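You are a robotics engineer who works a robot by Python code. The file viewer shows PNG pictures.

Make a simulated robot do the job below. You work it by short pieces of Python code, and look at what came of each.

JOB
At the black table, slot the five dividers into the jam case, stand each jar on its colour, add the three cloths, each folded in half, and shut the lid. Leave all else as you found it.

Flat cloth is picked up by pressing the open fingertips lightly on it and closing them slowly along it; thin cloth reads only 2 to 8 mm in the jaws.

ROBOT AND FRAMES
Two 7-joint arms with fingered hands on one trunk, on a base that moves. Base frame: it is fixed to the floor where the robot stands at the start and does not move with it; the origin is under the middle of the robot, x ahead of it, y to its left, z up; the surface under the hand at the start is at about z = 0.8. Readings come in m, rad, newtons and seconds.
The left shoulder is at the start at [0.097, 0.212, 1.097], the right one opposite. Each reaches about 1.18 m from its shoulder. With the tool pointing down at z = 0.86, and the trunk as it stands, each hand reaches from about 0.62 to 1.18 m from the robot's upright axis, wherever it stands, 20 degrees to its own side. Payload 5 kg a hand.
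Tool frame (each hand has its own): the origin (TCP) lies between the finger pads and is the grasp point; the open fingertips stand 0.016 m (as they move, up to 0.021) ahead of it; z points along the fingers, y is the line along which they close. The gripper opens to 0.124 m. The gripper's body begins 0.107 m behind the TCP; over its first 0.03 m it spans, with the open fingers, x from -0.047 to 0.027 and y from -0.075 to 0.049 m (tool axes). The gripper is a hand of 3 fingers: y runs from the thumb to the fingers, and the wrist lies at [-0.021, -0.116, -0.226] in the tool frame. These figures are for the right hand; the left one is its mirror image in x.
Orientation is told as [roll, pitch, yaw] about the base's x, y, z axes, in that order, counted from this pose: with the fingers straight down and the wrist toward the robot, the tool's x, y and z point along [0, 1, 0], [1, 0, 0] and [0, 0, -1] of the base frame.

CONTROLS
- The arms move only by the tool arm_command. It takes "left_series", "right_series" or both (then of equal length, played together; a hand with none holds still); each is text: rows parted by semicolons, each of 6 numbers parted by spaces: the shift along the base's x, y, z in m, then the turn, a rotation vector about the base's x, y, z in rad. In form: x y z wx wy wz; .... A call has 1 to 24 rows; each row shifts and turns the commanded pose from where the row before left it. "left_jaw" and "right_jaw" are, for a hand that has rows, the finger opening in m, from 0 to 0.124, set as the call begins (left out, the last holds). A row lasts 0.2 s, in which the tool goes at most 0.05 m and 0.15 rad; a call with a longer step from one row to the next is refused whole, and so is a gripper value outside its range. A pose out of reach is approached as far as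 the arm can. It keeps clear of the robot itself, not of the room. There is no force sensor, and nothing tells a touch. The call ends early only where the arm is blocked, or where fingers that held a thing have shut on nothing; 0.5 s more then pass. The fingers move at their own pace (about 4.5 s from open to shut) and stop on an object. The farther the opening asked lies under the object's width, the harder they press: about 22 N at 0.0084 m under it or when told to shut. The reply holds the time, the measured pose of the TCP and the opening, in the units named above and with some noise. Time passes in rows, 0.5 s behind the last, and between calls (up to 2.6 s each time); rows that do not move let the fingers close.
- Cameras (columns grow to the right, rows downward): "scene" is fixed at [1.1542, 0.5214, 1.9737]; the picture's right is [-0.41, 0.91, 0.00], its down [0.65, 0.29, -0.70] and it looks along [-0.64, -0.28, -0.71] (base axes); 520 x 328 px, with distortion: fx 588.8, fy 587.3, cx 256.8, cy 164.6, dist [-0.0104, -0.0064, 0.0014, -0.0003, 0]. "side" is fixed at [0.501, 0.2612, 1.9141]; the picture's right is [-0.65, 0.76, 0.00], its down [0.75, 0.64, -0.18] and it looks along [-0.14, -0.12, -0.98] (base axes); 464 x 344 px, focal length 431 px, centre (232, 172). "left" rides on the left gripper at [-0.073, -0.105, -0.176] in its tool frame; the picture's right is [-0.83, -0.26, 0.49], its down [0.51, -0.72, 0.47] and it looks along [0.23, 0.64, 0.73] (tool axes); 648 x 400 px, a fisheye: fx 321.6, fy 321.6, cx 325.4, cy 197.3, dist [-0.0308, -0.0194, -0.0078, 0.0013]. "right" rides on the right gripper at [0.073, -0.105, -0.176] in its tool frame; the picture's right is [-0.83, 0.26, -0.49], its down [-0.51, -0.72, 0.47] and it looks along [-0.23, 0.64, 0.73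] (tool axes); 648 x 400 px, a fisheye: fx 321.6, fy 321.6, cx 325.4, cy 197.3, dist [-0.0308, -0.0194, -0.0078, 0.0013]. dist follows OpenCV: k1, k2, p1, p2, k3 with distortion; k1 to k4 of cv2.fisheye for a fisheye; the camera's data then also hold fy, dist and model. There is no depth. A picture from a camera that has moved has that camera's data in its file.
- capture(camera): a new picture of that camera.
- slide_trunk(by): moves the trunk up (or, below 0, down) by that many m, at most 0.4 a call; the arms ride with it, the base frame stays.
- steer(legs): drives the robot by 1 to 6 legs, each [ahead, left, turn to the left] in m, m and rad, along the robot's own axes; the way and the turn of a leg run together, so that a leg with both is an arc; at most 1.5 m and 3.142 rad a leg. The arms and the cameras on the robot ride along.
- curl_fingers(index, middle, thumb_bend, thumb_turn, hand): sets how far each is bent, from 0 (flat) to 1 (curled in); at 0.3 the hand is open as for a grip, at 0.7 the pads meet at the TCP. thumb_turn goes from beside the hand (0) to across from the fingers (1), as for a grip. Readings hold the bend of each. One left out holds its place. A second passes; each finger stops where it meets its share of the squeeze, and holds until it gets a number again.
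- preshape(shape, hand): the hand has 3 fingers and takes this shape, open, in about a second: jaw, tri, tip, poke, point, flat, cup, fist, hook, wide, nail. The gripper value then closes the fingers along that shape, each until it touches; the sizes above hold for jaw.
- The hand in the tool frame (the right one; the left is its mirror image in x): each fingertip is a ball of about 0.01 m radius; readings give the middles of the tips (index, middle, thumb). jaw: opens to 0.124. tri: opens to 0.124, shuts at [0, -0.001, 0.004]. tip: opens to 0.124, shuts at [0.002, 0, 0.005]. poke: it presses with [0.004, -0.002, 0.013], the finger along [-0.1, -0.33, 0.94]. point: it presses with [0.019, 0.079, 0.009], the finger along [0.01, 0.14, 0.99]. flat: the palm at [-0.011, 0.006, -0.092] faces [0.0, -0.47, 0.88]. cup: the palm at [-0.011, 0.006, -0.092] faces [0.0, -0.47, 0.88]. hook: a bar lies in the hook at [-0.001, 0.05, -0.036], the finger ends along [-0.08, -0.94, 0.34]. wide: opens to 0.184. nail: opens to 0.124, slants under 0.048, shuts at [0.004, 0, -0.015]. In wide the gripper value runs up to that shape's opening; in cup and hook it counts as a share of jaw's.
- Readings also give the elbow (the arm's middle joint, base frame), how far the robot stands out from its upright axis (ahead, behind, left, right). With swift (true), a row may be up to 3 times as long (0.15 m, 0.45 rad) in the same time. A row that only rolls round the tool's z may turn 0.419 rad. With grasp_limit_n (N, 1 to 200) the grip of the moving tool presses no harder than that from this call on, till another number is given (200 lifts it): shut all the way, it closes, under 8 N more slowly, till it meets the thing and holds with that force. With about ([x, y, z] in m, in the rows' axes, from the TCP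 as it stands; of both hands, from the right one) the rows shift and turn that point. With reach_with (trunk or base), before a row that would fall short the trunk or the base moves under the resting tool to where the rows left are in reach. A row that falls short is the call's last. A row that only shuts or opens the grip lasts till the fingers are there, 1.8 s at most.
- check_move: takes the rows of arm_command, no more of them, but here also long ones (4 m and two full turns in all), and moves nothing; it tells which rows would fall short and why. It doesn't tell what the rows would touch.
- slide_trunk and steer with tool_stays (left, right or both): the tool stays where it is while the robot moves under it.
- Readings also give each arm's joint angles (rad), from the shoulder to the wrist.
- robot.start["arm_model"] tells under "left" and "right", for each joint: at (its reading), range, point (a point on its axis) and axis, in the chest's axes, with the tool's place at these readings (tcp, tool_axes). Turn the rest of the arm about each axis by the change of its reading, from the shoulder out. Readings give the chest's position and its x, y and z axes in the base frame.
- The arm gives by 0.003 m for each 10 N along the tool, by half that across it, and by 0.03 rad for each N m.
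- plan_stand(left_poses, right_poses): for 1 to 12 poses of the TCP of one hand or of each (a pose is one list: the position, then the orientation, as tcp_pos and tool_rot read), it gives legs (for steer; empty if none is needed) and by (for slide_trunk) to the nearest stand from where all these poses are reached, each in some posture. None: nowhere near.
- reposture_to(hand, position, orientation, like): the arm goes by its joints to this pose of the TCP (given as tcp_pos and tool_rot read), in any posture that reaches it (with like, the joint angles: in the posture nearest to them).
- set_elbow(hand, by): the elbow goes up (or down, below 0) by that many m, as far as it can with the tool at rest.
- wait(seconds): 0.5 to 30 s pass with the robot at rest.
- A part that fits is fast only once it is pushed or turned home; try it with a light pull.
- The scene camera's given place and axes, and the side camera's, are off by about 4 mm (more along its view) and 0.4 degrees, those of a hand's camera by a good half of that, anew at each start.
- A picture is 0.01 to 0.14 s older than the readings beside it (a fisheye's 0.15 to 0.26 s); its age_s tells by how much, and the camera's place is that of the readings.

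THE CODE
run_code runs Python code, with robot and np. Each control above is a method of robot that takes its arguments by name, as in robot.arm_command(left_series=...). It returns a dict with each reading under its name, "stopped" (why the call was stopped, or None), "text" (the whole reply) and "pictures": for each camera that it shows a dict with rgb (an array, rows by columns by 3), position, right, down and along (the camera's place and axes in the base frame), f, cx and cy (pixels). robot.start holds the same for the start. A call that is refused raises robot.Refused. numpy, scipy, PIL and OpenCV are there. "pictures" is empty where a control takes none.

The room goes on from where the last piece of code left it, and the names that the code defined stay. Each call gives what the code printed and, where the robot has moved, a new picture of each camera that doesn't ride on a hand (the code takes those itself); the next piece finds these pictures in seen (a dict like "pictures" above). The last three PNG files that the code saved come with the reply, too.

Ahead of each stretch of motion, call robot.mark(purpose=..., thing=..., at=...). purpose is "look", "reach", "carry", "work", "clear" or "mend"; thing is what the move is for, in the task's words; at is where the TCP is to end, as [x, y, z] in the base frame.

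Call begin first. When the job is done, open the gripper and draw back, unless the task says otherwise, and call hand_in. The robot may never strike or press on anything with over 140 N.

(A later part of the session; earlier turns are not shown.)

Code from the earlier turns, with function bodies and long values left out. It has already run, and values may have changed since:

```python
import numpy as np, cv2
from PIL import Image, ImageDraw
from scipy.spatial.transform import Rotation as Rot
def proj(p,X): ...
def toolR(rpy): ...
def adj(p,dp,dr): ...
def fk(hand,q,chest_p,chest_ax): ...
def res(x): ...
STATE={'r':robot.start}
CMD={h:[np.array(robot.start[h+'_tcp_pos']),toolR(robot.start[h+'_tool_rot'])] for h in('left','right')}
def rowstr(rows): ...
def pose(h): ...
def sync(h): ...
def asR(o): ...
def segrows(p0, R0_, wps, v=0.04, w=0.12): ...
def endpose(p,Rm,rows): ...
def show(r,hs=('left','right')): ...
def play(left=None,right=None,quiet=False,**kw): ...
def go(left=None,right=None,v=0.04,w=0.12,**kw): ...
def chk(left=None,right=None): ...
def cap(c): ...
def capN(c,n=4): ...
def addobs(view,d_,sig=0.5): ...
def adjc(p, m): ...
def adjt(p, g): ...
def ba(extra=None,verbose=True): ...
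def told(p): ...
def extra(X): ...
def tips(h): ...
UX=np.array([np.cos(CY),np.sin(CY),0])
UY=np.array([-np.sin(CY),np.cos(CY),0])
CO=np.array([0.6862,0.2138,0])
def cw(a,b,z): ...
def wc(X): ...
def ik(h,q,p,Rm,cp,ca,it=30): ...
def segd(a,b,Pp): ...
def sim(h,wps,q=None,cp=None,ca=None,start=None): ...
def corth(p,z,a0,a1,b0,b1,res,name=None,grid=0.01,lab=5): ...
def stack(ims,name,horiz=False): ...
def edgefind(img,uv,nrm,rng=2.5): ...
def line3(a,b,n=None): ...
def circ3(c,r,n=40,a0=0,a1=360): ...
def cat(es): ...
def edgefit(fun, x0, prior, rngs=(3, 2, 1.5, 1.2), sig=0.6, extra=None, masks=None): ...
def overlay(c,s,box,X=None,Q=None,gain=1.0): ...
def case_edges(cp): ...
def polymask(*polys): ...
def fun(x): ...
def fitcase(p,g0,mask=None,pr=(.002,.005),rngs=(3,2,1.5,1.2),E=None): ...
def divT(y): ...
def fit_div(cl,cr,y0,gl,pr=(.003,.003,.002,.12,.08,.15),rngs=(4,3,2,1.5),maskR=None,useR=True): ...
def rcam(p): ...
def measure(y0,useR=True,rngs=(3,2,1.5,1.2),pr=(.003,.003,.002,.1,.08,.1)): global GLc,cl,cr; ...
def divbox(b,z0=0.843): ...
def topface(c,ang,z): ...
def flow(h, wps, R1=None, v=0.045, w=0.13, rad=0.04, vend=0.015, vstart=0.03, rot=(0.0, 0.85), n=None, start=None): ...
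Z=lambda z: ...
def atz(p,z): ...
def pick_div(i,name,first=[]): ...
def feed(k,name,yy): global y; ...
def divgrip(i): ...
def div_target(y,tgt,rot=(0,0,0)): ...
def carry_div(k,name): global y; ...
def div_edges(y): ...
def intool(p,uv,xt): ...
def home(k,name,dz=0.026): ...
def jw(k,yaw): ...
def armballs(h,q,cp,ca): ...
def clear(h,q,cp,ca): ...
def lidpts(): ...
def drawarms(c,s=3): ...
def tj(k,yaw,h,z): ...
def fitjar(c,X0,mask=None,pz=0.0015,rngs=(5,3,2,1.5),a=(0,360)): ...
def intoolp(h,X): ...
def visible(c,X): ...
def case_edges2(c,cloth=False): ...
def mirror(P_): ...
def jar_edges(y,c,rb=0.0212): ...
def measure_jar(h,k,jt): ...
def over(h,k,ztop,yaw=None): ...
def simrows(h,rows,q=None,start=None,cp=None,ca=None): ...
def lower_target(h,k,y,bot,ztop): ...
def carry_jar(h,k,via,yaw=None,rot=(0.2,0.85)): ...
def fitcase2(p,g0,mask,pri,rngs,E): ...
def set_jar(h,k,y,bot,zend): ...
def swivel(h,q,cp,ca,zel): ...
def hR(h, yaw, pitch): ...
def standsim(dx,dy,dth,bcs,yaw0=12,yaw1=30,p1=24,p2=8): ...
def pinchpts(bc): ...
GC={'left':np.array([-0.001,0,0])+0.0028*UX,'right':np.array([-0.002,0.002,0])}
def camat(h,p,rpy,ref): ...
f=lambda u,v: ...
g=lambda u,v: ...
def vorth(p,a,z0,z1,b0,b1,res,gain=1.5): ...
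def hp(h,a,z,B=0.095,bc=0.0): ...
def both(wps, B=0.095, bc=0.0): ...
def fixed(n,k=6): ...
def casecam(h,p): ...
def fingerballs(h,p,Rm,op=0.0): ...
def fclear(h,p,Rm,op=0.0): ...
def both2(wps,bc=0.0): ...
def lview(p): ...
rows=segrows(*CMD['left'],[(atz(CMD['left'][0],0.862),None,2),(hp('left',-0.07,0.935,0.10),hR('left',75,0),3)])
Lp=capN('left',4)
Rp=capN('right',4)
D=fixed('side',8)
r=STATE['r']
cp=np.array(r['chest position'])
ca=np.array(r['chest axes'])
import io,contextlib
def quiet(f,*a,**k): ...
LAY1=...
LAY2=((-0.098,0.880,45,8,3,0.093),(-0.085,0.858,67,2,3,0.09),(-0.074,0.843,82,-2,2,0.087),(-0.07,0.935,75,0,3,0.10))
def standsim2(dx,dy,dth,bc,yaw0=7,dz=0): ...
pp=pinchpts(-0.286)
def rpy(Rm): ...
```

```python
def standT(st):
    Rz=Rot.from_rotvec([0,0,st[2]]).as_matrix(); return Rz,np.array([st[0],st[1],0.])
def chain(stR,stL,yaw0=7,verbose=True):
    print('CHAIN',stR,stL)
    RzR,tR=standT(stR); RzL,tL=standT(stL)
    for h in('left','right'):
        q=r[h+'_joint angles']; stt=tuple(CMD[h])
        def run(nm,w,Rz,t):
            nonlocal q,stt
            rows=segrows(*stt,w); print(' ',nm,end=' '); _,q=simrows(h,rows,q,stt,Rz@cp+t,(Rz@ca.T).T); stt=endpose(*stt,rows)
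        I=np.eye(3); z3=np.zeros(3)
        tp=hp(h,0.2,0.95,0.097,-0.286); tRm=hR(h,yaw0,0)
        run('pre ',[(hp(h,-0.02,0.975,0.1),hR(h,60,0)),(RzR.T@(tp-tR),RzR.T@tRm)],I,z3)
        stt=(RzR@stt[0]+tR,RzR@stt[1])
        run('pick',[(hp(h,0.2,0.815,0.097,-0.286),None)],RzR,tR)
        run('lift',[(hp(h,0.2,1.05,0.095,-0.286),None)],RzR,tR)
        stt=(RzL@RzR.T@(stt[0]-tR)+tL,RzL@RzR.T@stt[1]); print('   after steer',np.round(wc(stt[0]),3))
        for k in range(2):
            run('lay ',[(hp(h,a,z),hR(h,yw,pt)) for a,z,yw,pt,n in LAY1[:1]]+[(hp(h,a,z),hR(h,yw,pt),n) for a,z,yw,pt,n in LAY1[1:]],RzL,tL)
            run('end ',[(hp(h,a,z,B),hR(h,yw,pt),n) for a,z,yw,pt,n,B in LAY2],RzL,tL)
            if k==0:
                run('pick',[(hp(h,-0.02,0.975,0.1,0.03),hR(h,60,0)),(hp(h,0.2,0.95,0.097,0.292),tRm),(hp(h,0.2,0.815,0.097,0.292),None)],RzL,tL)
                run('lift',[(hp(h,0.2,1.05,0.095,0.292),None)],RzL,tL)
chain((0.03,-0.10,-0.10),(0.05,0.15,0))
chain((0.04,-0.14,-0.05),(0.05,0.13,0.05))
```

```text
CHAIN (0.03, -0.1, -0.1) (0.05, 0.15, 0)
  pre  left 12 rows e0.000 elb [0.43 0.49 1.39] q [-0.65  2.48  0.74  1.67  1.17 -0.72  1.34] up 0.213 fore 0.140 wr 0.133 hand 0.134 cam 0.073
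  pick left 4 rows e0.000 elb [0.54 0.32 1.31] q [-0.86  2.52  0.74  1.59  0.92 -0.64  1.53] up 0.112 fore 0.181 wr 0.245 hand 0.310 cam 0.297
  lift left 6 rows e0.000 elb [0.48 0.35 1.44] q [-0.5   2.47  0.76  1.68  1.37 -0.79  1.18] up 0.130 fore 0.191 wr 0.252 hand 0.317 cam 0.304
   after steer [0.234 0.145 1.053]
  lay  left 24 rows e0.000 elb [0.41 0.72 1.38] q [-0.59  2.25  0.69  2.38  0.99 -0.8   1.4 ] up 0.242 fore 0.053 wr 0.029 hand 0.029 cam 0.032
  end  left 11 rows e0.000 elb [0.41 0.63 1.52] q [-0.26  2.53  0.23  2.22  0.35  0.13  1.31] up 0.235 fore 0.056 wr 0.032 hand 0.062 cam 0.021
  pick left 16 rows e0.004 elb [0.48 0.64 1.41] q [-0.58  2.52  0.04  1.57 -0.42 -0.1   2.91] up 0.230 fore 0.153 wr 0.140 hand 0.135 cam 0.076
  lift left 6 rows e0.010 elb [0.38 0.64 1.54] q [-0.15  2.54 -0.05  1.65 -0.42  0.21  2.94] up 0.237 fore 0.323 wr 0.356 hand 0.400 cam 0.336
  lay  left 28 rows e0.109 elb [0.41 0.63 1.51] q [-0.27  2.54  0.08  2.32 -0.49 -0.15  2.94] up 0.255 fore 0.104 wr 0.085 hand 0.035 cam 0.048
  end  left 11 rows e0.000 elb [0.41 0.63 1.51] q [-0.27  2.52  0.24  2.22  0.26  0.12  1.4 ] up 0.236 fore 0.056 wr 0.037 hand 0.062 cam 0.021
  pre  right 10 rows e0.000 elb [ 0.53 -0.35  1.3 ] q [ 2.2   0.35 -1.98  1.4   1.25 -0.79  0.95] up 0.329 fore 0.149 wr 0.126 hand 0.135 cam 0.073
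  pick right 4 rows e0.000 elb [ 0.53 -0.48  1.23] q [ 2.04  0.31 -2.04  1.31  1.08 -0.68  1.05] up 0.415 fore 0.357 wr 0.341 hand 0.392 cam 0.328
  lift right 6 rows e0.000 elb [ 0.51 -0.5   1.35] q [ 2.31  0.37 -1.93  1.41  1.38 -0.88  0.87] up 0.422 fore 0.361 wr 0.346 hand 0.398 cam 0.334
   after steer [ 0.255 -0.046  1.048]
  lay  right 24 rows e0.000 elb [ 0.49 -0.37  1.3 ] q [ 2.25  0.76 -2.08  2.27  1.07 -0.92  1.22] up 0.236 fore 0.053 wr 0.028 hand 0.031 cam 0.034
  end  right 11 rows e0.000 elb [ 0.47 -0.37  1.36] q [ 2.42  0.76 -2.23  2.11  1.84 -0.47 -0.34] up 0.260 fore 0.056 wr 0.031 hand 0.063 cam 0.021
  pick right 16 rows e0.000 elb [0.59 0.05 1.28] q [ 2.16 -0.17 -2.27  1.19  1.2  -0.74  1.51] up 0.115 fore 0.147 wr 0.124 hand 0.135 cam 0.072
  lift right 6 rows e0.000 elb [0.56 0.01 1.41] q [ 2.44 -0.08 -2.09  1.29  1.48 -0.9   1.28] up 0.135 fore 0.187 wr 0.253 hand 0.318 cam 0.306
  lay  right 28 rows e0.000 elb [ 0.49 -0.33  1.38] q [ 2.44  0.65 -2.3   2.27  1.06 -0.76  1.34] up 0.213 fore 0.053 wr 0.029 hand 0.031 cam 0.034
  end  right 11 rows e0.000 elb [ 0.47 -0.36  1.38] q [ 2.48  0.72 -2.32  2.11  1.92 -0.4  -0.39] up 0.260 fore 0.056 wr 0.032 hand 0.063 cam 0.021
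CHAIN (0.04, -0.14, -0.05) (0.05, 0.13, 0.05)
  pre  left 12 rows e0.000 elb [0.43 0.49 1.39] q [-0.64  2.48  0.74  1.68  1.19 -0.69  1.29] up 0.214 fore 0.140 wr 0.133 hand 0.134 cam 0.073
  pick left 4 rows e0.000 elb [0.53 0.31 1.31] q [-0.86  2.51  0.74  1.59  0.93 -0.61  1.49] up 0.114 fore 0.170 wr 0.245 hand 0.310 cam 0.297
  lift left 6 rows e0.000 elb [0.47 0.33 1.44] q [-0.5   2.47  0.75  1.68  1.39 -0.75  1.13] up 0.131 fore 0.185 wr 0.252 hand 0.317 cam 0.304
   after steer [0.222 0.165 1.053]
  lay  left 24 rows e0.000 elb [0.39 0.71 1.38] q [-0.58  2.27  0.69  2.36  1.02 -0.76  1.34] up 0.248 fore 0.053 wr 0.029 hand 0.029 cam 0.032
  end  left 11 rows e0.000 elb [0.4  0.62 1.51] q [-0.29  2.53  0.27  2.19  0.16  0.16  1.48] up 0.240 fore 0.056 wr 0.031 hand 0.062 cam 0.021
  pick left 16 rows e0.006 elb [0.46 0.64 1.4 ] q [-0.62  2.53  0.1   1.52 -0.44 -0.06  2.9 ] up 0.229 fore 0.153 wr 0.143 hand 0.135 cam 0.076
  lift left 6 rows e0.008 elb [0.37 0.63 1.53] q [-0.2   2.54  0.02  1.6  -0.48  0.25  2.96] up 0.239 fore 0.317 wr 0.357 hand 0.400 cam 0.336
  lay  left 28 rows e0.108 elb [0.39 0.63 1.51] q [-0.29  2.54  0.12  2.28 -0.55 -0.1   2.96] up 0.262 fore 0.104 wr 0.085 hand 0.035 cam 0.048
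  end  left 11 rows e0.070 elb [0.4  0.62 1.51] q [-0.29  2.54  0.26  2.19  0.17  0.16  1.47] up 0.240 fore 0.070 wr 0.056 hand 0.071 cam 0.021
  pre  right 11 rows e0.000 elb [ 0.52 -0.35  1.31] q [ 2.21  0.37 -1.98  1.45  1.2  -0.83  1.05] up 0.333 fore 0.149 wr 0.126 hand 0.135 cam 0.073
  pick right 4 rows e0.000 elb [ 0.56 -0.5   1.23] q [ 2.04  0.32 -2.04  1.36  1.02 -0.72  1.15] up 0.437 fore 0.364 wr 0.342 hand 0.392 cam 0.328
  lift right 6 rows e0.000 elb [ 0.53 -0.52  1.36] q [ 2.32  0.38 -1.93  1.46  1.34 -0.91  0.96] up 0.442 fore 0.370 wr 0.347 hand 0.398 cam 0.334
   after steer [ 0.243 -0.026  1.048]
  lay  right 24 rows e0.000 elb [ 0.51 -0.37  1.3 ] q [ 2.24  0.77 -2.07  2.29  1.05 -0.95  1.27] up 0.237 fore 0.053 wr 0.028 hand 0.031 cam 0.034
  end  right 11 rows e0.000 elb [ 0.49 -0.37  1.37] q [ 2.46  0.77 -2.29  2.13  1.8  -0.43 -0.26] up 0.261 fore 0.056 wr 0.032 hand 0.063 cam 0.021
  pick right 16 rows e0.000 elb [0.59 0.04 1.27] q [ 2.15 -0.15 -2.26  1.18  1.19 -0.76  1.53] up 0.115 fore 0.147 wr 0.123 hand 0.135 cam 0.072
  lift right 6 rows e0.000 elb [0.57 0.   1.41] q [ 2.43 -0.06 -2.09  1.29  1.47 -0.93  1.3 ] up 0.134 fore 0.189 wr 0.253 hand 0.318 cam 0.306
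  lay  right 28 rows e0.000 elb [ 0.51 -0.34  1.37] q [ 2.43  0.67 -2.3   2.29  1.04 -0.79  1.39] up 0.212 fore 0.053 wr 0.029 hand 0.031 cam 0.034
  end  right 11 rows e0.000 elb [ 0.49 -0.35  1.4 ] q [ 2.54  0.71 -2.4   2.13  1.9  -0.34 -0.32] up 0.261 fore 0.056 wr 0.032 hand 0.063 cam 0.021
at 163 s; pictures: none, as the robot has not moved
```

```python
def prerows(stR,z=0.96,desc=False):
    Rz,t=standT(stR); out={}
    for h in('left','right'):
        tp=hp(h,0.2,z,0.097,-0.286); tRm=hR(h,7,0)
        w=[(hp(h,-0.02,0.975,0.1),hR(h,58,0),3),(Rz.T@(tp-t),Rz.T@tRm,9)]
        if desc: w+=[(Rz.T@(atz(tp,0.81)-t),None,4),(Rz.T@(atz(tp,1.05)-t),None,6)]
        out[h]=segrows(*CMD[h],w)
    return out
for st in((0.03,-0.16,0),(0.04,-0.18,0),(0.03,-0.12,-0.06),(0.03,-0.10,-0.10),(0.03,-0.09,-0.15)):
    o=prerows(st,desc=True)
    print(st, robot.check_move(left_series=rowstr(o['left']),right_series=rowstr(o['right']))['text'])
    simrows('left',o['left'][:16])
```

```text
(0.03, -0.16, 0) every row is in reach
left fingertips at the last pose, as now bent (base frame): [[0.905, 0.196, 1.045], [0.904, 0.221, 1.045], [0.84, 0.206, 1.047]]
right fingertips at the last pose, as now bent (base frame): [[0.91, 0.023, 1.044], [0.916, 0.0, 1.044], [0.873, 0.006, 1.045]]
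left 16 rows e0.000 elb [0.48 0.46 1.29] q [-0.94  2.54  0.83  1.52  0.97 -0.61  1.37] up 0.139 fore 0.140 wr 0.132 hand 0.134 cam 0.072
(0.04, -0.18, 0) every row is in reach
left fingertips at the last pose, as now bent (base frame): [[0.895, 0.217, 1.045], [0.895, 0.242, 1.045], [0.83, 0.227, 1.047]]
right fingertips at the last pose, as now bent (base frame): [[0.9, 0.043, 1.044], [0.907, 0.02, 1.044], [0.863, 0.026, 1.045]]
left 16 rows e0.000 elb [0.47 0.47 1.31] q [-0.88  2.53  0.74  1.55  0.95 -0.56  1.43] up 0.153 fore 0.140 wr 0.132 hand 0.134 cam 0.072
(0.03, -0.12, -0.06) every row is in reach
left fingertips at the last pose, as now bent (base frame): [[0.894, 0.211, 1.045], [0.892, 0.236, 1.045], [0.828, 0.217, 1.047]]
right fingertips at the last pose, as now bent (base frame): [[0.909, 0.038, 1.044], [0.917, 0.015, 1.044], [0.873, 0.019, 1.045]]
left 16 rows e0.000 elb [0.47 0.46 1.3 ] q [-0.9   2.53  0.77  1.56  0.93 -0.63  1.49] up 0.150 fore 0.140 wr 0.132 hand 0.134 cam 0.072
(0.03, -0.1, -0.1) every row is in reach
left fingertips at the last pose, as now bent (base frame): [[0.887, 0.226, 1.045], [0.884, 0.251, 1.045], [0.821, 0.23, 1.047]]
right fingertips at the last pose, as now bent (base frame): [[0.91, 0.054, 1.044], [0.918, 0.032, 1.044], [0.874, 0.034, 1.045]]
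left 16 rows e0.000 elb [0.47 0.47 1.31] q [-0.88  2.52  0.75  1.58  0.91 -0.64  1.54] up 0.154 fore 0.135 wr 0.132 hand 0.134 cam 0.072
(0.03, -0.09, -0.15) every row is in reach
left fingertips at the last pose, as now bent (base frame): [[0.875, 0.26, 1.045], [0.871, 0.285, 1.045], [0.81, 0.261, 1.047]]
right fingertips at the last pose, as now bent (base frame): [[0.907, 0.09, 1.044], [0.917, 0.068, 1.044], [0.873, 0.068, 1.045]]
left 16 rows e0.000 elb [0.45 0.49 1.31] q [-0.87  2.46  0.74  1.61  0.89 -0.67  1.56] up 0.161 fore 0.128 wr 0.132 hand 0.134 cam 0.072
at 163 s; pictures: scene, side
```

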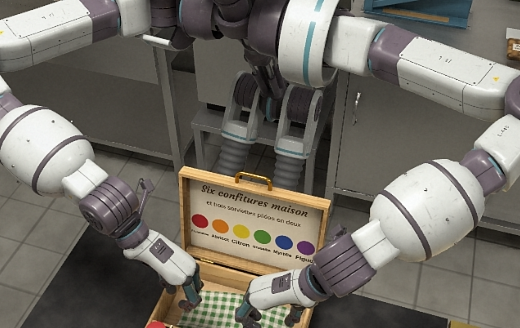

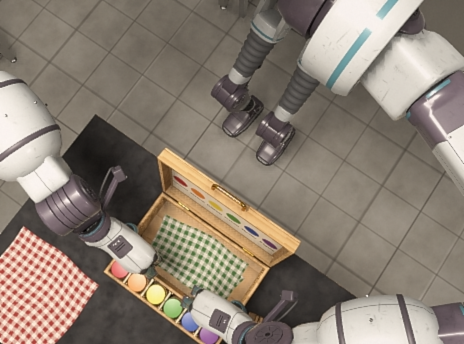

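```python
stR=(0.03,-0.11,-0.10); Rz,t=standT(stR); o={}
for h in('left','right'):
    tp=hp(h,0.2,0.95,0.097,-0.286); tRm=hR(h,7,0)
    o[h]=segrows(*CMD[h],[(hp(h,-0.025,0.968,0.1),hR(h,60,0),2),(Rz.T@(tp-t),Rz.T@tRm,8)])
    print(simrows(h,o[h])[0], np.abs(np.array(o[h])).max(0))
robot.mark(purpose='reach',thing='red cloth',at=list(map(float,hp('left',0.2,0.95,0.097,-0.286))))
r=play(left=o['left'],right=o['right'],left_jaw=0.046,right_jaw=0.046)
if r['stopped'] is None:
    r=robot.steer(legs=[list(stR)]); STATE['r']=r; sync('left'); sync('right'); show(r); print(r['robot x, y, heading'],r['chest position'])
    for h in('left','right'): print(h,np.round(wc(pose(h)[0]),4))
Lp=capN('left',4);Rp=capN('right',4)
stack([overlay(Lp,1.6,(0,0,648,400)),overlay(Rp,1.6,(0,0,648,400))],'b.png')
```

```text
left 10 rows e0.000 elb [0.43 0.49 1.39] q [-0.65  2.46  0.74  1.67  1.17 -0.72  1.32] up 0.214 fore 0.142 wr 0.134 hand 0.139 cam 0.076
0.07576260996110616 [2.53258446e-02 8.60781583e-03 1.65000000e-02 1.20918089e-18
 3.38535097e-18 1.30899694e-01]
right 10 rows e0.000 elb [ 0.53 -0.34  1.3 ] q [ 2.2   0.34 -1.97  1.39  1.24 -0.8   0.96] up 0.326 fore 0.151 wr 0.127 hand 0.140 cam 0.076
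0.07589461784518105 [2.76693017e-02 7.47209245e-03 1.65000000e-02 2.60120253e-18
 1.83186794e-18 1.30899694e-01]
t 166.4 stopped None
left [0.8527, 0.2426, 0.954] [-0.004, -0.005, 0.077] gap 0.0462 elbow [0.4251, 0.5119, 1.3653] q [-0.71, 2.409, 0.853, 1.679, 1.136, -0.78, 1.283]
right [0.8943, 0.0502, 0.9479] [0.0, 0.0, 0.325] gap 0.0437 elbow [0.5299, -0.341, 1.3009] q [2.192, 0.342, -1.969, 1.391, 1.243, -0.803, 0.955]
  err [-0.2 -0.3  1. ] [-0.004 -0.005 -0.   ]
  err [ 0.6 -0.9 -0.1] [0.    0.    0.003]
t 168.5 stopped None
left [0.898, 0.0474, 0.9535] [0.0, -0.004, -0.023] gap 0.0462 elbow [0.499, 0.358, 1.366] q [-0.71, 2.41, 0.853, 1.679, 1.14, -0.782, 1.281]
right [0.9203, -0.1481, 0.9476] [0.0, 0.0, 0.225] gap 0.0437 elbow [0.518, -0.5001, 1.3011] q [2.192, 0.342, -1.969, 1.393, 1.241, -0.803, 0.955]
[0.0235, -0.1065, -0.098] [0.0783, -0.1147, 1.2529]
left [ 0.1942 -0.1866  0.9535]
right [ 0.197  -0.3834  0.9476]
at 169 s; pictures: scene, side, b.png
```

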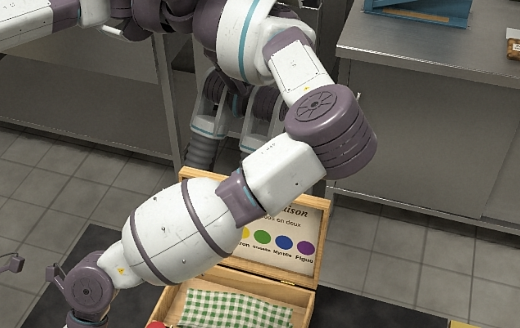

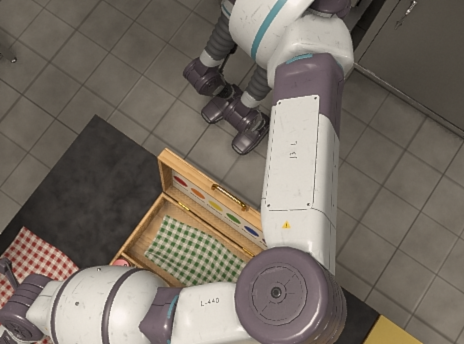

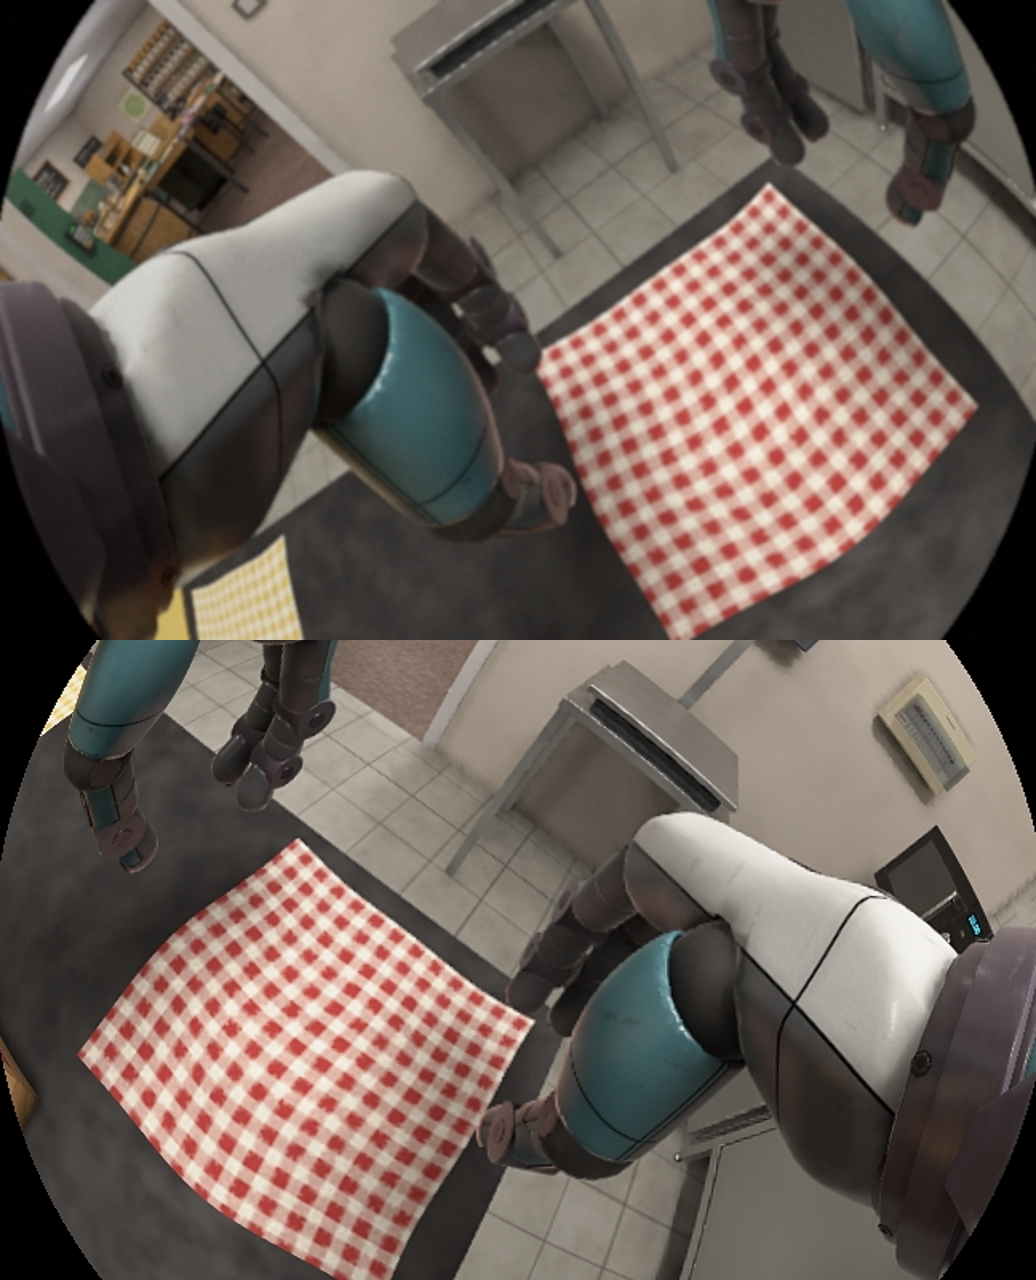

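```python
Lp=capN('left',6);Rp=capN('right',6)
I1=corth(told(Lp),0.8066,0.05,0.36,-0.44,-0.13,0.0004); I2=corth(told(Rp),0.7997,0.05,0.36,-0.44,-0.13,0.0004)
print(type(I1))
stack([I1,I2],'a.png',True)
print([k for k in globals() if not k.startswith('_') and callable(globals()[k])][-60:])
print(GC)
```

```text
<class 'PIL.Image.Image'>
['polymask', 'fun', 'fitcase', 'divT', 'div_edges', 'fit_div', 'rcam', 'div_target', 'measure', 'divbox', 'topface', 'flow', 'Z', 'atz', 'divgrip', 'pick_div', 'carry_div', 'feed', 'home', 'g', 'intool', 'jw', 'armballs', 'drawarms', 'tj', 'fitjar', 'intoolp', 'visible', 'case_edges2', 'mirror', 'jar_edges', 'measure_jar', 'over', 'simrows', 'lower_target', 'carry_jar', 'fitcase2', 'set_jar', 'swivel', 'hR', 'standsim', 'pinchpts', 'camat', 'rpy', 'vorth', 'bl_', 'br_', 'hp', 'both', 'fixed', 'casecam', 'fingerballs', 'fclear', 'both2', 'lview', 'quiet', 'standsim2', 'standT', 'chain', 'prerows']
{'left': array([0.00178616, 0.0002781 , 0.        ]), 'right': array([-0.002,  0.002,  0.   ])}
at 169 s; pictures: a.png
```

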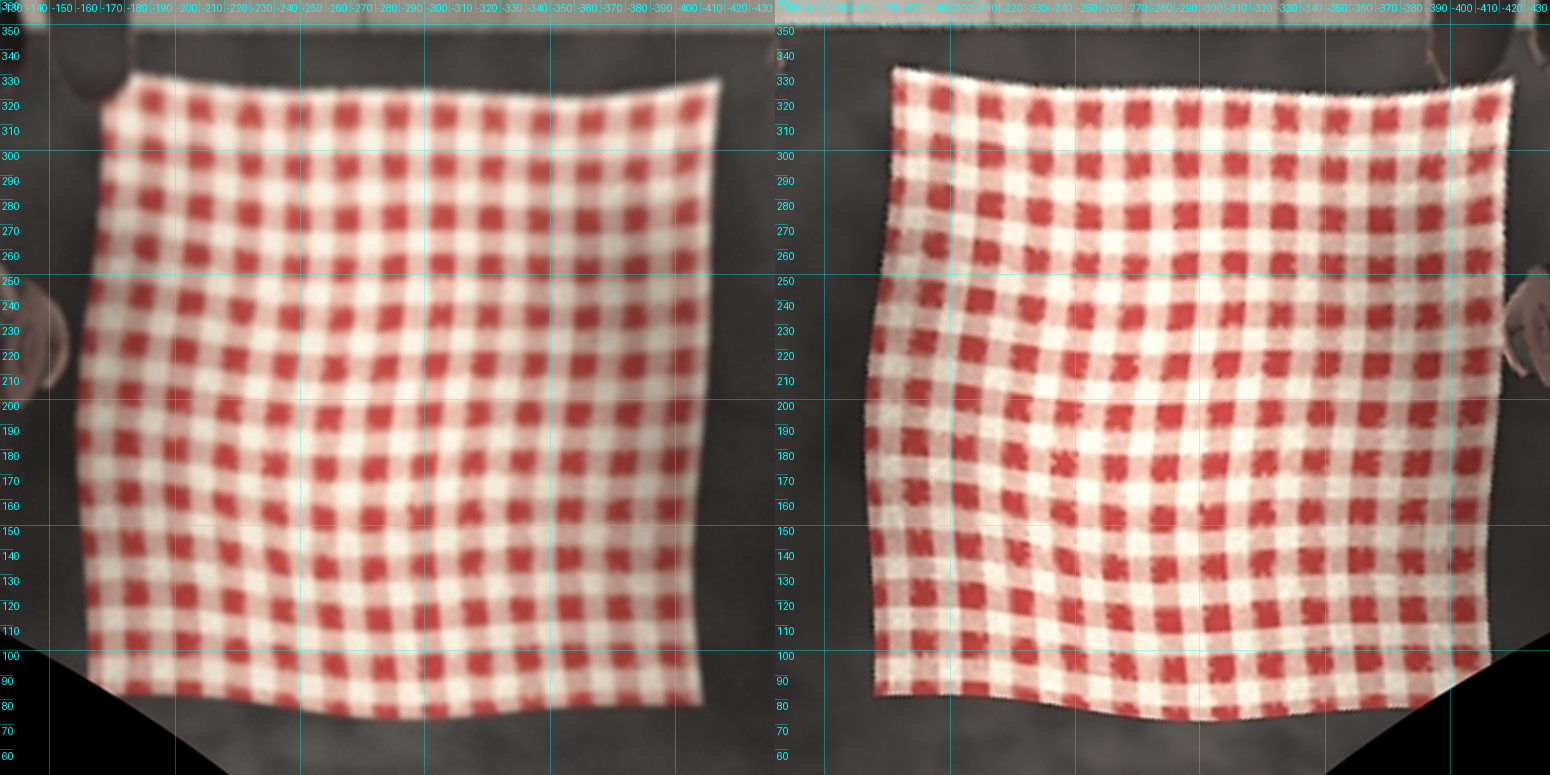

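```python
L1,R1_=told(Lp),told(Rp)
PP={'left':cw(0.2055,-0.189,0),'right':cw(0.2005,-0.390,0)}
PT={'left':1.0,'right':0.3}
tg={h:atz(PP[h]+GC[h],0.86) for h in PP}
robot.mark(purpose='reach',thing='red cloth',at=list(map(float,atz(tg['left'],0.818))))
r=go(left=[(tg['left'],hR('left',7,PT['left']),3)],right=[(tg['right'],hR('right',7,PT['right']),3)])
Lp=capN('left',6);Rp=capN('right',6); L2,R2_=told(Lp),told(Rp)
def omap(p,z,a0,a1,b0,b1,res=0.001):
    A,B=np.meshgrid(np.arange(a1,a0,-res),np.arange(b1,b0,-res),indexing='ij')
    X=CO+A[...,None]*UX+B[...,None]*UY; X[...,2]=z; uv=proj(p,X).astype(np.float32)
    return cv2.remap(p['rgb'].astype(np.float32),uv[...,0],uv[...,1],cv2.INTER_LINEAR)
def planez(p1,p2,box,ch=1):
    best=[]
    for z in np.arange(0.790,0.816,0.0005):
        A=omap(p1,z,*box)[...,ch];B=omap(p2,z,*box)[...,ch]
        A=A-cv2.GaussianBlur(A,(0,0),8);B=B-cv2.GaussianBlur(B,(0,0),8)
        best.append(((A*B).sum()/np.sqrt((A*A).sum()*(B*B).sum()),z))
    return max(best)
print('left',planez(L1,L2,(0.12,0.28,-0.30,-0.215)),planez(L1,L2,(0.10,0.16,-0.26,-0.19)))
print('right',planez(R1_,R2_,(0.12,0.28,-0.365,-0.28)),planez(R1_,R2_,(0.10,0.16,-0.39,-0.32)))
I1=corth(L2,0.8066,0.05,0.36,-0.44,-0.13,0.0004); I2=corth(R2_,0.7997,0.05,0.36,-0.44,-0.13,0.0004)
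stack([I1,I2],'a.png',True)
for h in PP: print(h,[np.round(wc(t),4) for t in tips(h)])
```

```text
t 170.3 stopped None
left [0.9106, 0.0475, 0.8599] [-0.009, 0.016, -0.023] gap 0.0462 elbow [0.5259, 0.3361, 1.3159] q [-0.857, 2.463, 0.84, 1.574, 1.052, -0.691, 1.347]
right [0.9214, -0.1513, 0.8603] [0.0, 0.003, 0.225] gap 0.0437 elbow [0.5249, -0.491, 1.2509] q [2.086, 0.319, -2.005, 1.337, 1.14, -0.726, 1.007]
  err [-0.6  1.1 -0.1] [-0.007 -0.001 -0.   ]
  err [-1.   1.1  0.3] [-0.    -0.002  0.003]
left (np.float32(0.9520219), np.float64(0.8009999999999988)) (np.float32(0.9669486), np.float64(0.8154999999999972))
right (np.float32(0.75719345), np.float64(0.7929999999999997)) (np.float32(0.77915895), np.float64(0.79))
left [array([ 0.2372, -0.2004,  0.8545]), array([ 0.2418, -0.1767,  0.8542]), array([ 0.1737, -0.184 ,  0.8578])]
right [array([ 0.23  , -0.3744,  0.8555]), array([ 0.2323, -0.3989,  0.8549]), array([ 0.1641, -0.3915,  0.8567])]
at 170 s; pictures: scene, side, a.png
```

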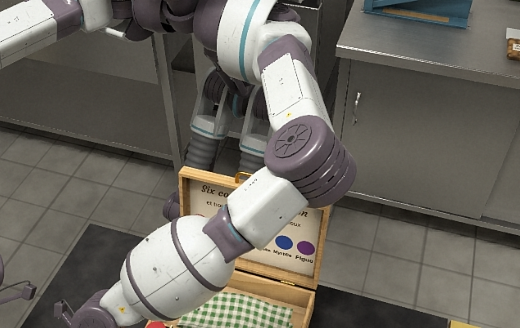

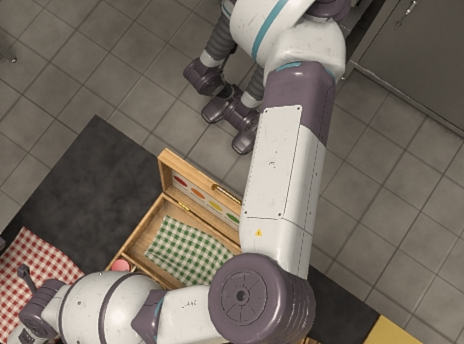

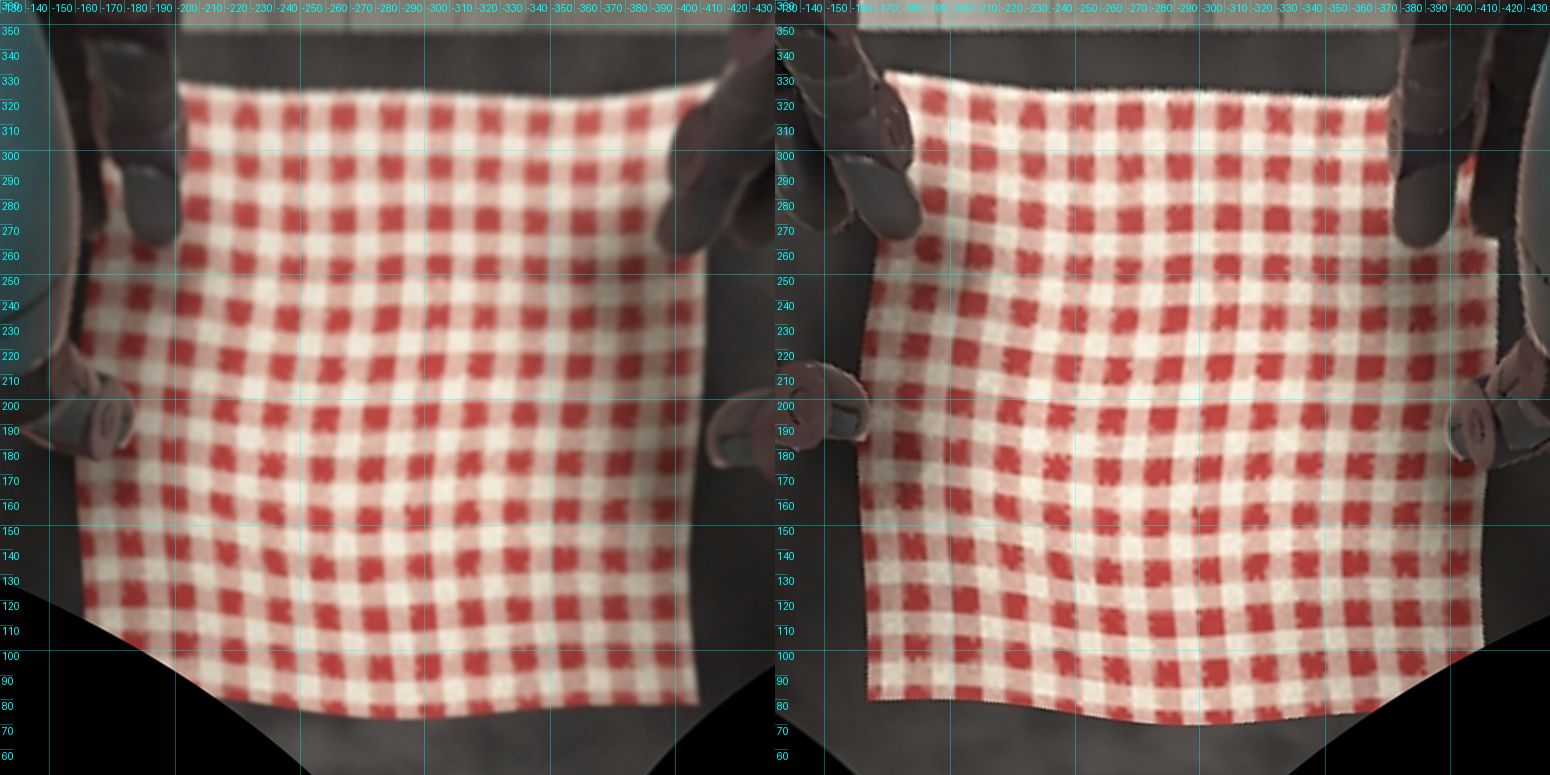

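```python
def tipview(h,p,s=5):
    c=told(p); T=tips(h); uv=np.array([proj(c,t) for t in T]); x0,y0=(uv.min(0)-45).astype(int); x1,y1=(uv.max(0)+45).astype(int)
    im=Image.fromarray(np.clip(p['rgb'][y0:y1,x0:x1]*1.6,0,255).astype(np.uint8)).resize(((x1-x0)*s,(y1-y0)*s),Image.BICUBIC); dd=ImageDraw.Draw(im)
    for t in T:
        v=t-np.array(c['position']); v/=np.linalg.norm(v); e1=np.cross(v,[0,0,1]); e1/=np.linalg.norm(e1); e2=np.cross(v,e1)
        pts=[tuple((proj(c,t+0.01*(np.cos(a)*e1+np.sin(a)*e2))-[x0,y0]+0.5)*s) for a in np.linspace(0,2*np.pi,30)]
        dd.line(pts,fill=(0,255,255))
    return im
stack([tipview('left',Lp),tipview('right',Rp)],'a.png',True)
# other hand's tips as seen by each camera
def tipview2(h,p,s=5):
    c=told(p); T=tips(h); uv=np.array([proj(c,t) for t in T]); x0,y0=np.maximum((uv.min(0)-35).astype(int),0); x1,y1=(uv.max(0)+35).astype(int); x1=min(x1,648)
    im=Image.fromarray(np.clip(p['rgb'][y0:y1,x0:x1]*1.6,0,255).astype(np.uint8)).resize(((x1-x0)*s,(y1-y0)*s),Image.BICUBIC); dd=ImageDraw.Draw(im)
    for t in T:
        v=t-np.array(c['position']); v/=np.linalg.norm(v); e1=np.cross(v,[0,0,1]); e1/=np.linalg.norm(e1); e2=np.cross(v,e1)
        pts=[tuple((proj(c,t+0.01*(np.cos(a)*e1+np.sin(a)*e2))-[x0,y0]+0.5)*s) for a in np.linspace(0,2*np.pi,30)]
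        dd.line(pts,fill=(0,255,255))
    return im
stack([tipview2('right',Lp),tipview2('left',Rp)],'b.png',True)
print(STATE['r']['left_fingertips'],STATE['r']['right_fingertips'])
```

```text
[[-0.0088, 0.0318, 0.005], [0.0153, 0.0335, 0.005], [-0.0003, -0.0332, 0.0026]] [[0.0081, 0.0335, 0.0047], [-0.0165, 0.0327, 0.0053], [-0.0006, -0.034, 0.0037]]
at 170 s; pictures: a.png, b.png
```

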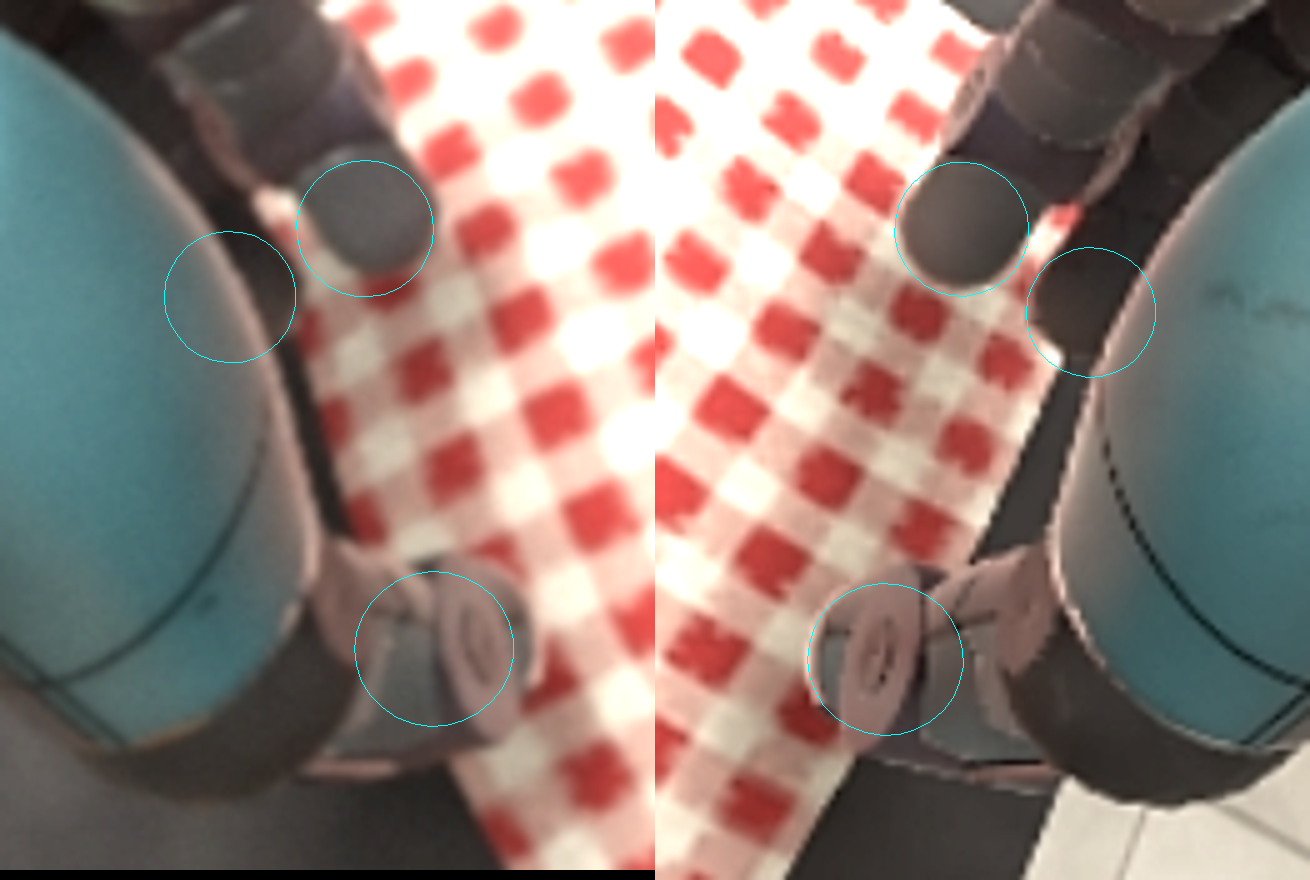

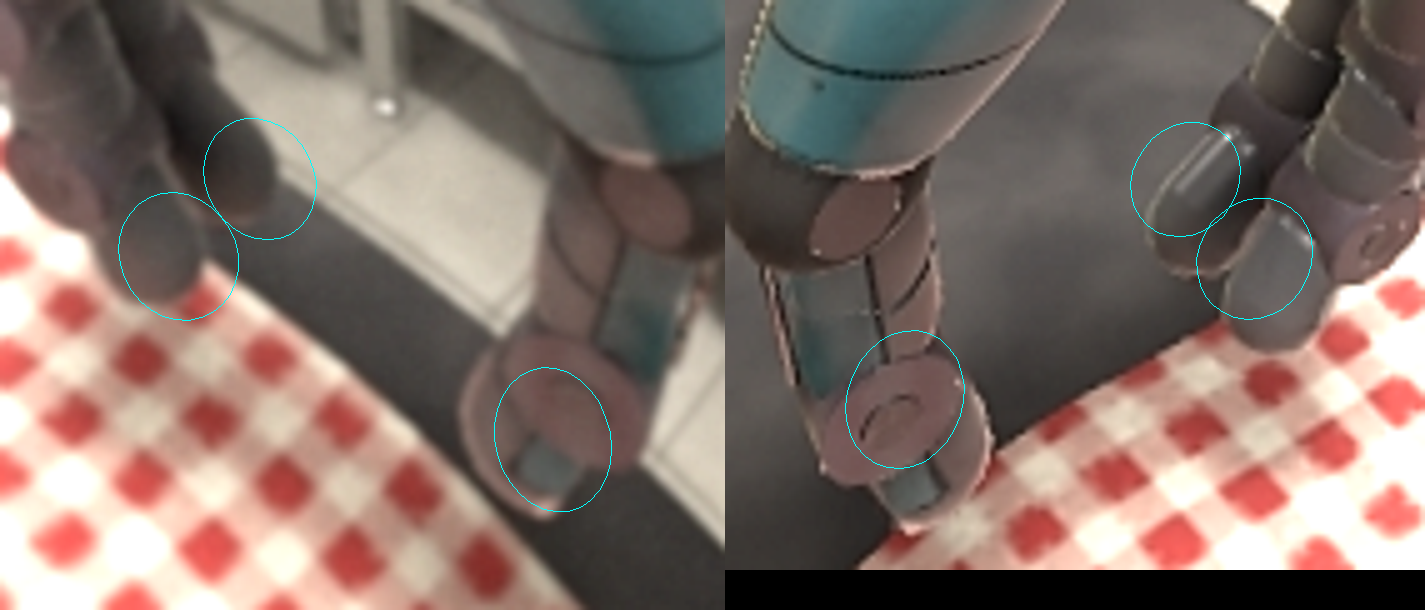

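```python
def cur_err(h): return pose(h)[0]-CMD[h][0]
tl=cw(0.2025,-0.188,0.8178); tr=cw(0.1995,-0.389,0.8148)
tl[:2]-=cur_err('left')[:2]; tr[:2]-=cur_err('right')[:2]
r=go(left=[(atz(tl,0.832),None,2),(tl,None,3)],right=[(atz(tr,0.829),None,2),(tr,None,3)])
for h in PP: print(h,np.round(wc(pose(h)[0]),4),r[h+'_fingertips'])
Lp=capN('left',4);Rp=capN('right',4)
stack([overlay(Lp,2.4,(280,0,648,400)),overlay(Rp,2.4,(0,0,370,400))],'b.png',True)
```

```text
t 171.8 stopped None
left [0.9073, 0.0469, 0.8197] [0.002, 0.014, -0.023] gap 0.0466 elbow [0.5329, 0.328, 1.2939] q [-0.918, 2.482, 0.833, 1.55, 0.974, -0.674, 1.41]
right [0.923, -0.1532, 0.8156] [0.0, 0.003, 0.227] gap 0.0437 elbow [0.5279, -0.482, 1.2241] q [2.026, 0.3, -2.021, 1.288, 1.094, -0.684, 1.023]
  err [0.3 1.1 1.9] [ 0.004 -0.003 -0.   ]
  err [-1.4  1.3  0.8] [-0.    -0.002  0.005]
left [ 0.2034 -0.188   0.8197] [[-0.0088, 0.0318, 0.005], [0.0153, 0.0335, 0.005], [-0.0003, -0.0332, 0.0026]]
right [ 0.1992 -0.3887  0.8156] [[0.0081, 0.0335, 0.0047], [-0.0165, 0.0327, 0.0053], [-0.0006, -0.034, 0.0037]]
at 172 s; pictures: scene, side, b.png
```

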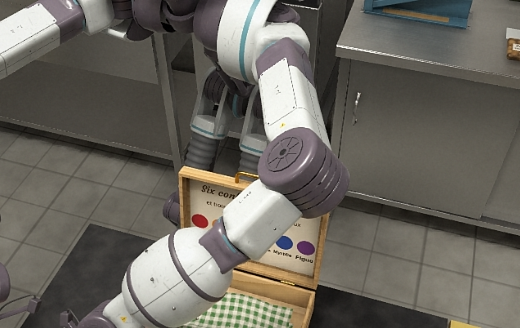

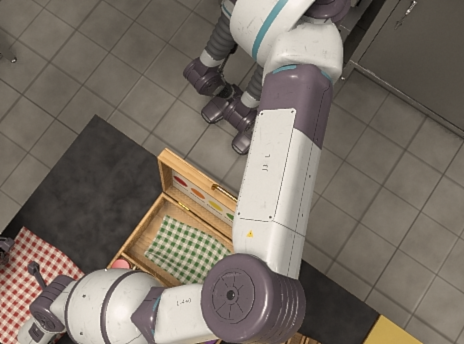

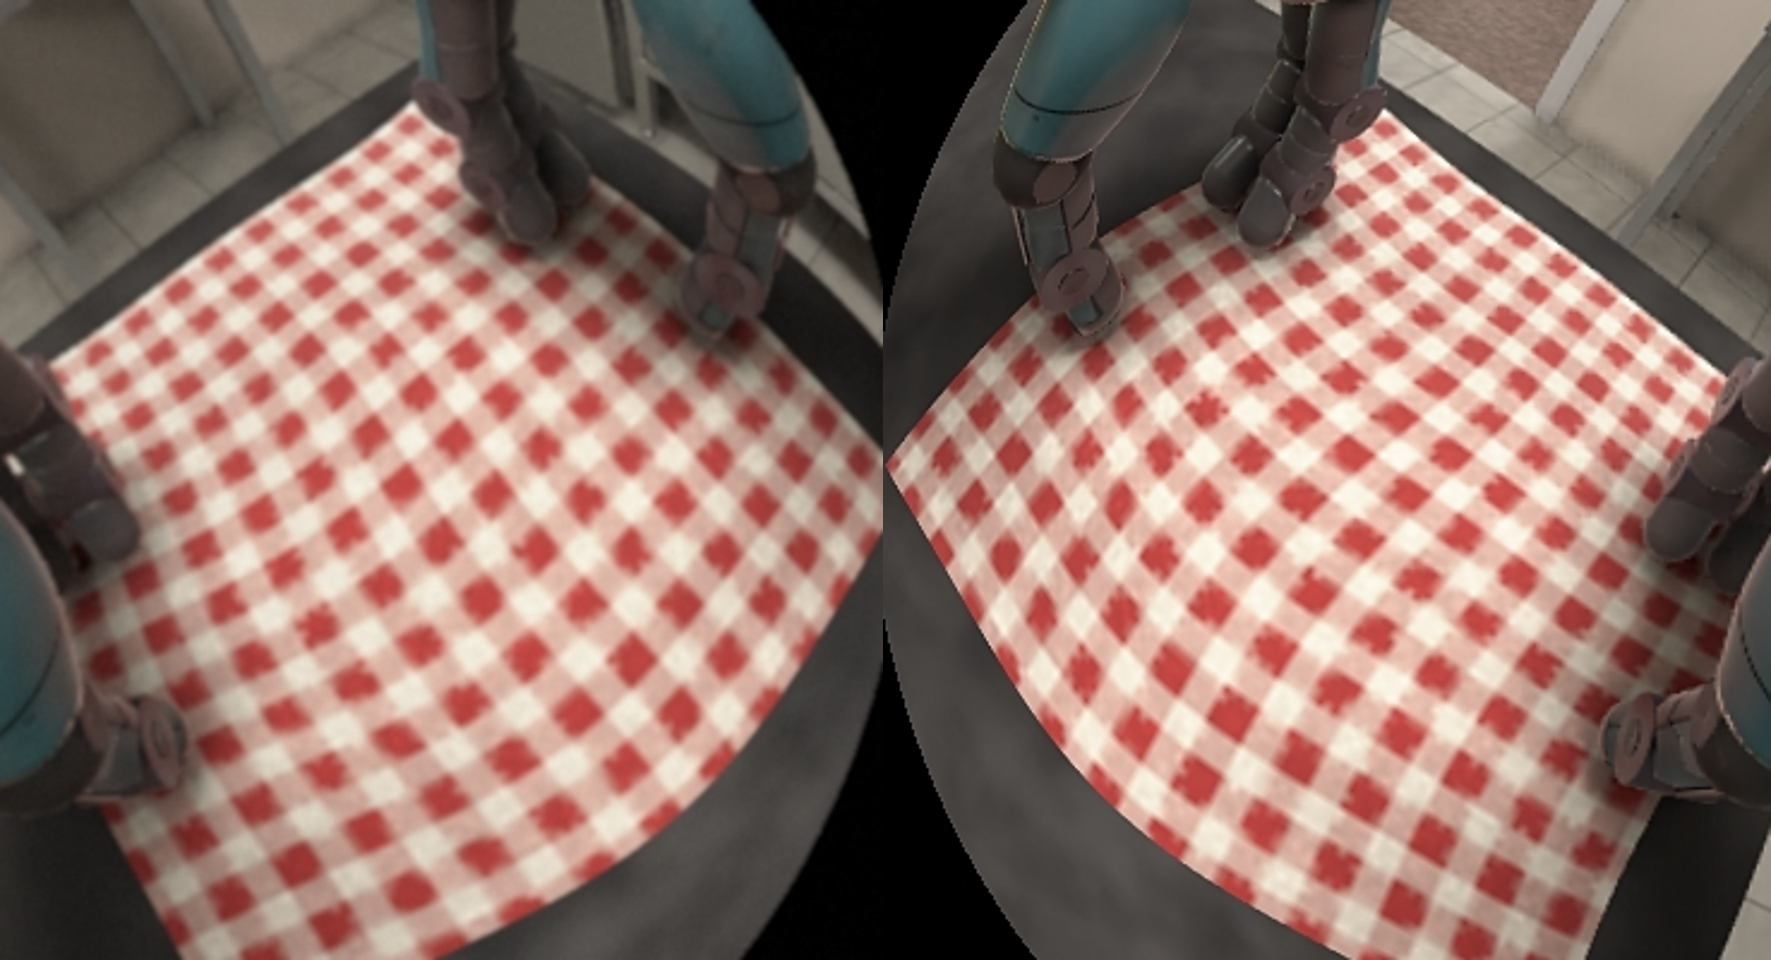

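```python
robot.mark(purpose='work',thing='red cloth',at=list(map(float,CMD['left'][0])))
z6=[0,0,0,0,0,0]
r=play(left=[[0,0,-0.0003,0,0,0]]+[z6]*2,right=[[0,0,-0.0014,0,0,0]]+[z6]*2,left_jaw=0.0,right_jaw=0.0,grasp_limit_n=12)
for h in PP: print(h,np.round(wc(pose(h)[0]),4),r[h+'_fingertips'])
Lp=capN('left',4);Rp=capN('right',4)
stack([overlay(Lp,2.4,(280,0,648,400)),overlay(Rp,2.4,(0,0,370,400))],'b.png',True)
```

```text
t 172.9 stopped None
left [0.908, 0.0468, 0.8201] [0.0, 0.012, -0.021] gap 0.0348 elbow [0.5329, 0.328, 1.2939] q [-0.918, 2.48, 0.834, 1.55, 0.972, -0.674, 1.414]
right [0.9229, -0.1533, 0.8145] [0.0, 0.003, 0.225] gap 0.0163 elbow [0.528, -0.4818, 1.223] q [2.025, 0.3, -2.019, 1.288, 1.094, -0.684, 1.023]
  err [1.  1.  2.6] [ 0.002 -0.005  0.002]
  err [-1.5  1.2  1.1] [-0.    -0.002  0.003]
left [ 0.2041 -0.1882  0.8201] [[-0.0097, 0.0255, 0.005], [0.0159, 0.0312, 0.0042], [-0.0005, -0.0257, 0.0031]]
right [ 0.1991 -0.3888  0.8145] [[0.009, 0.0174, 0.0051], [-0.0159, 0.0183, 0.0052], [-0.0003, -0.0224, 0.0048]]
at 173 s; pictures: scene, side, b.png
```

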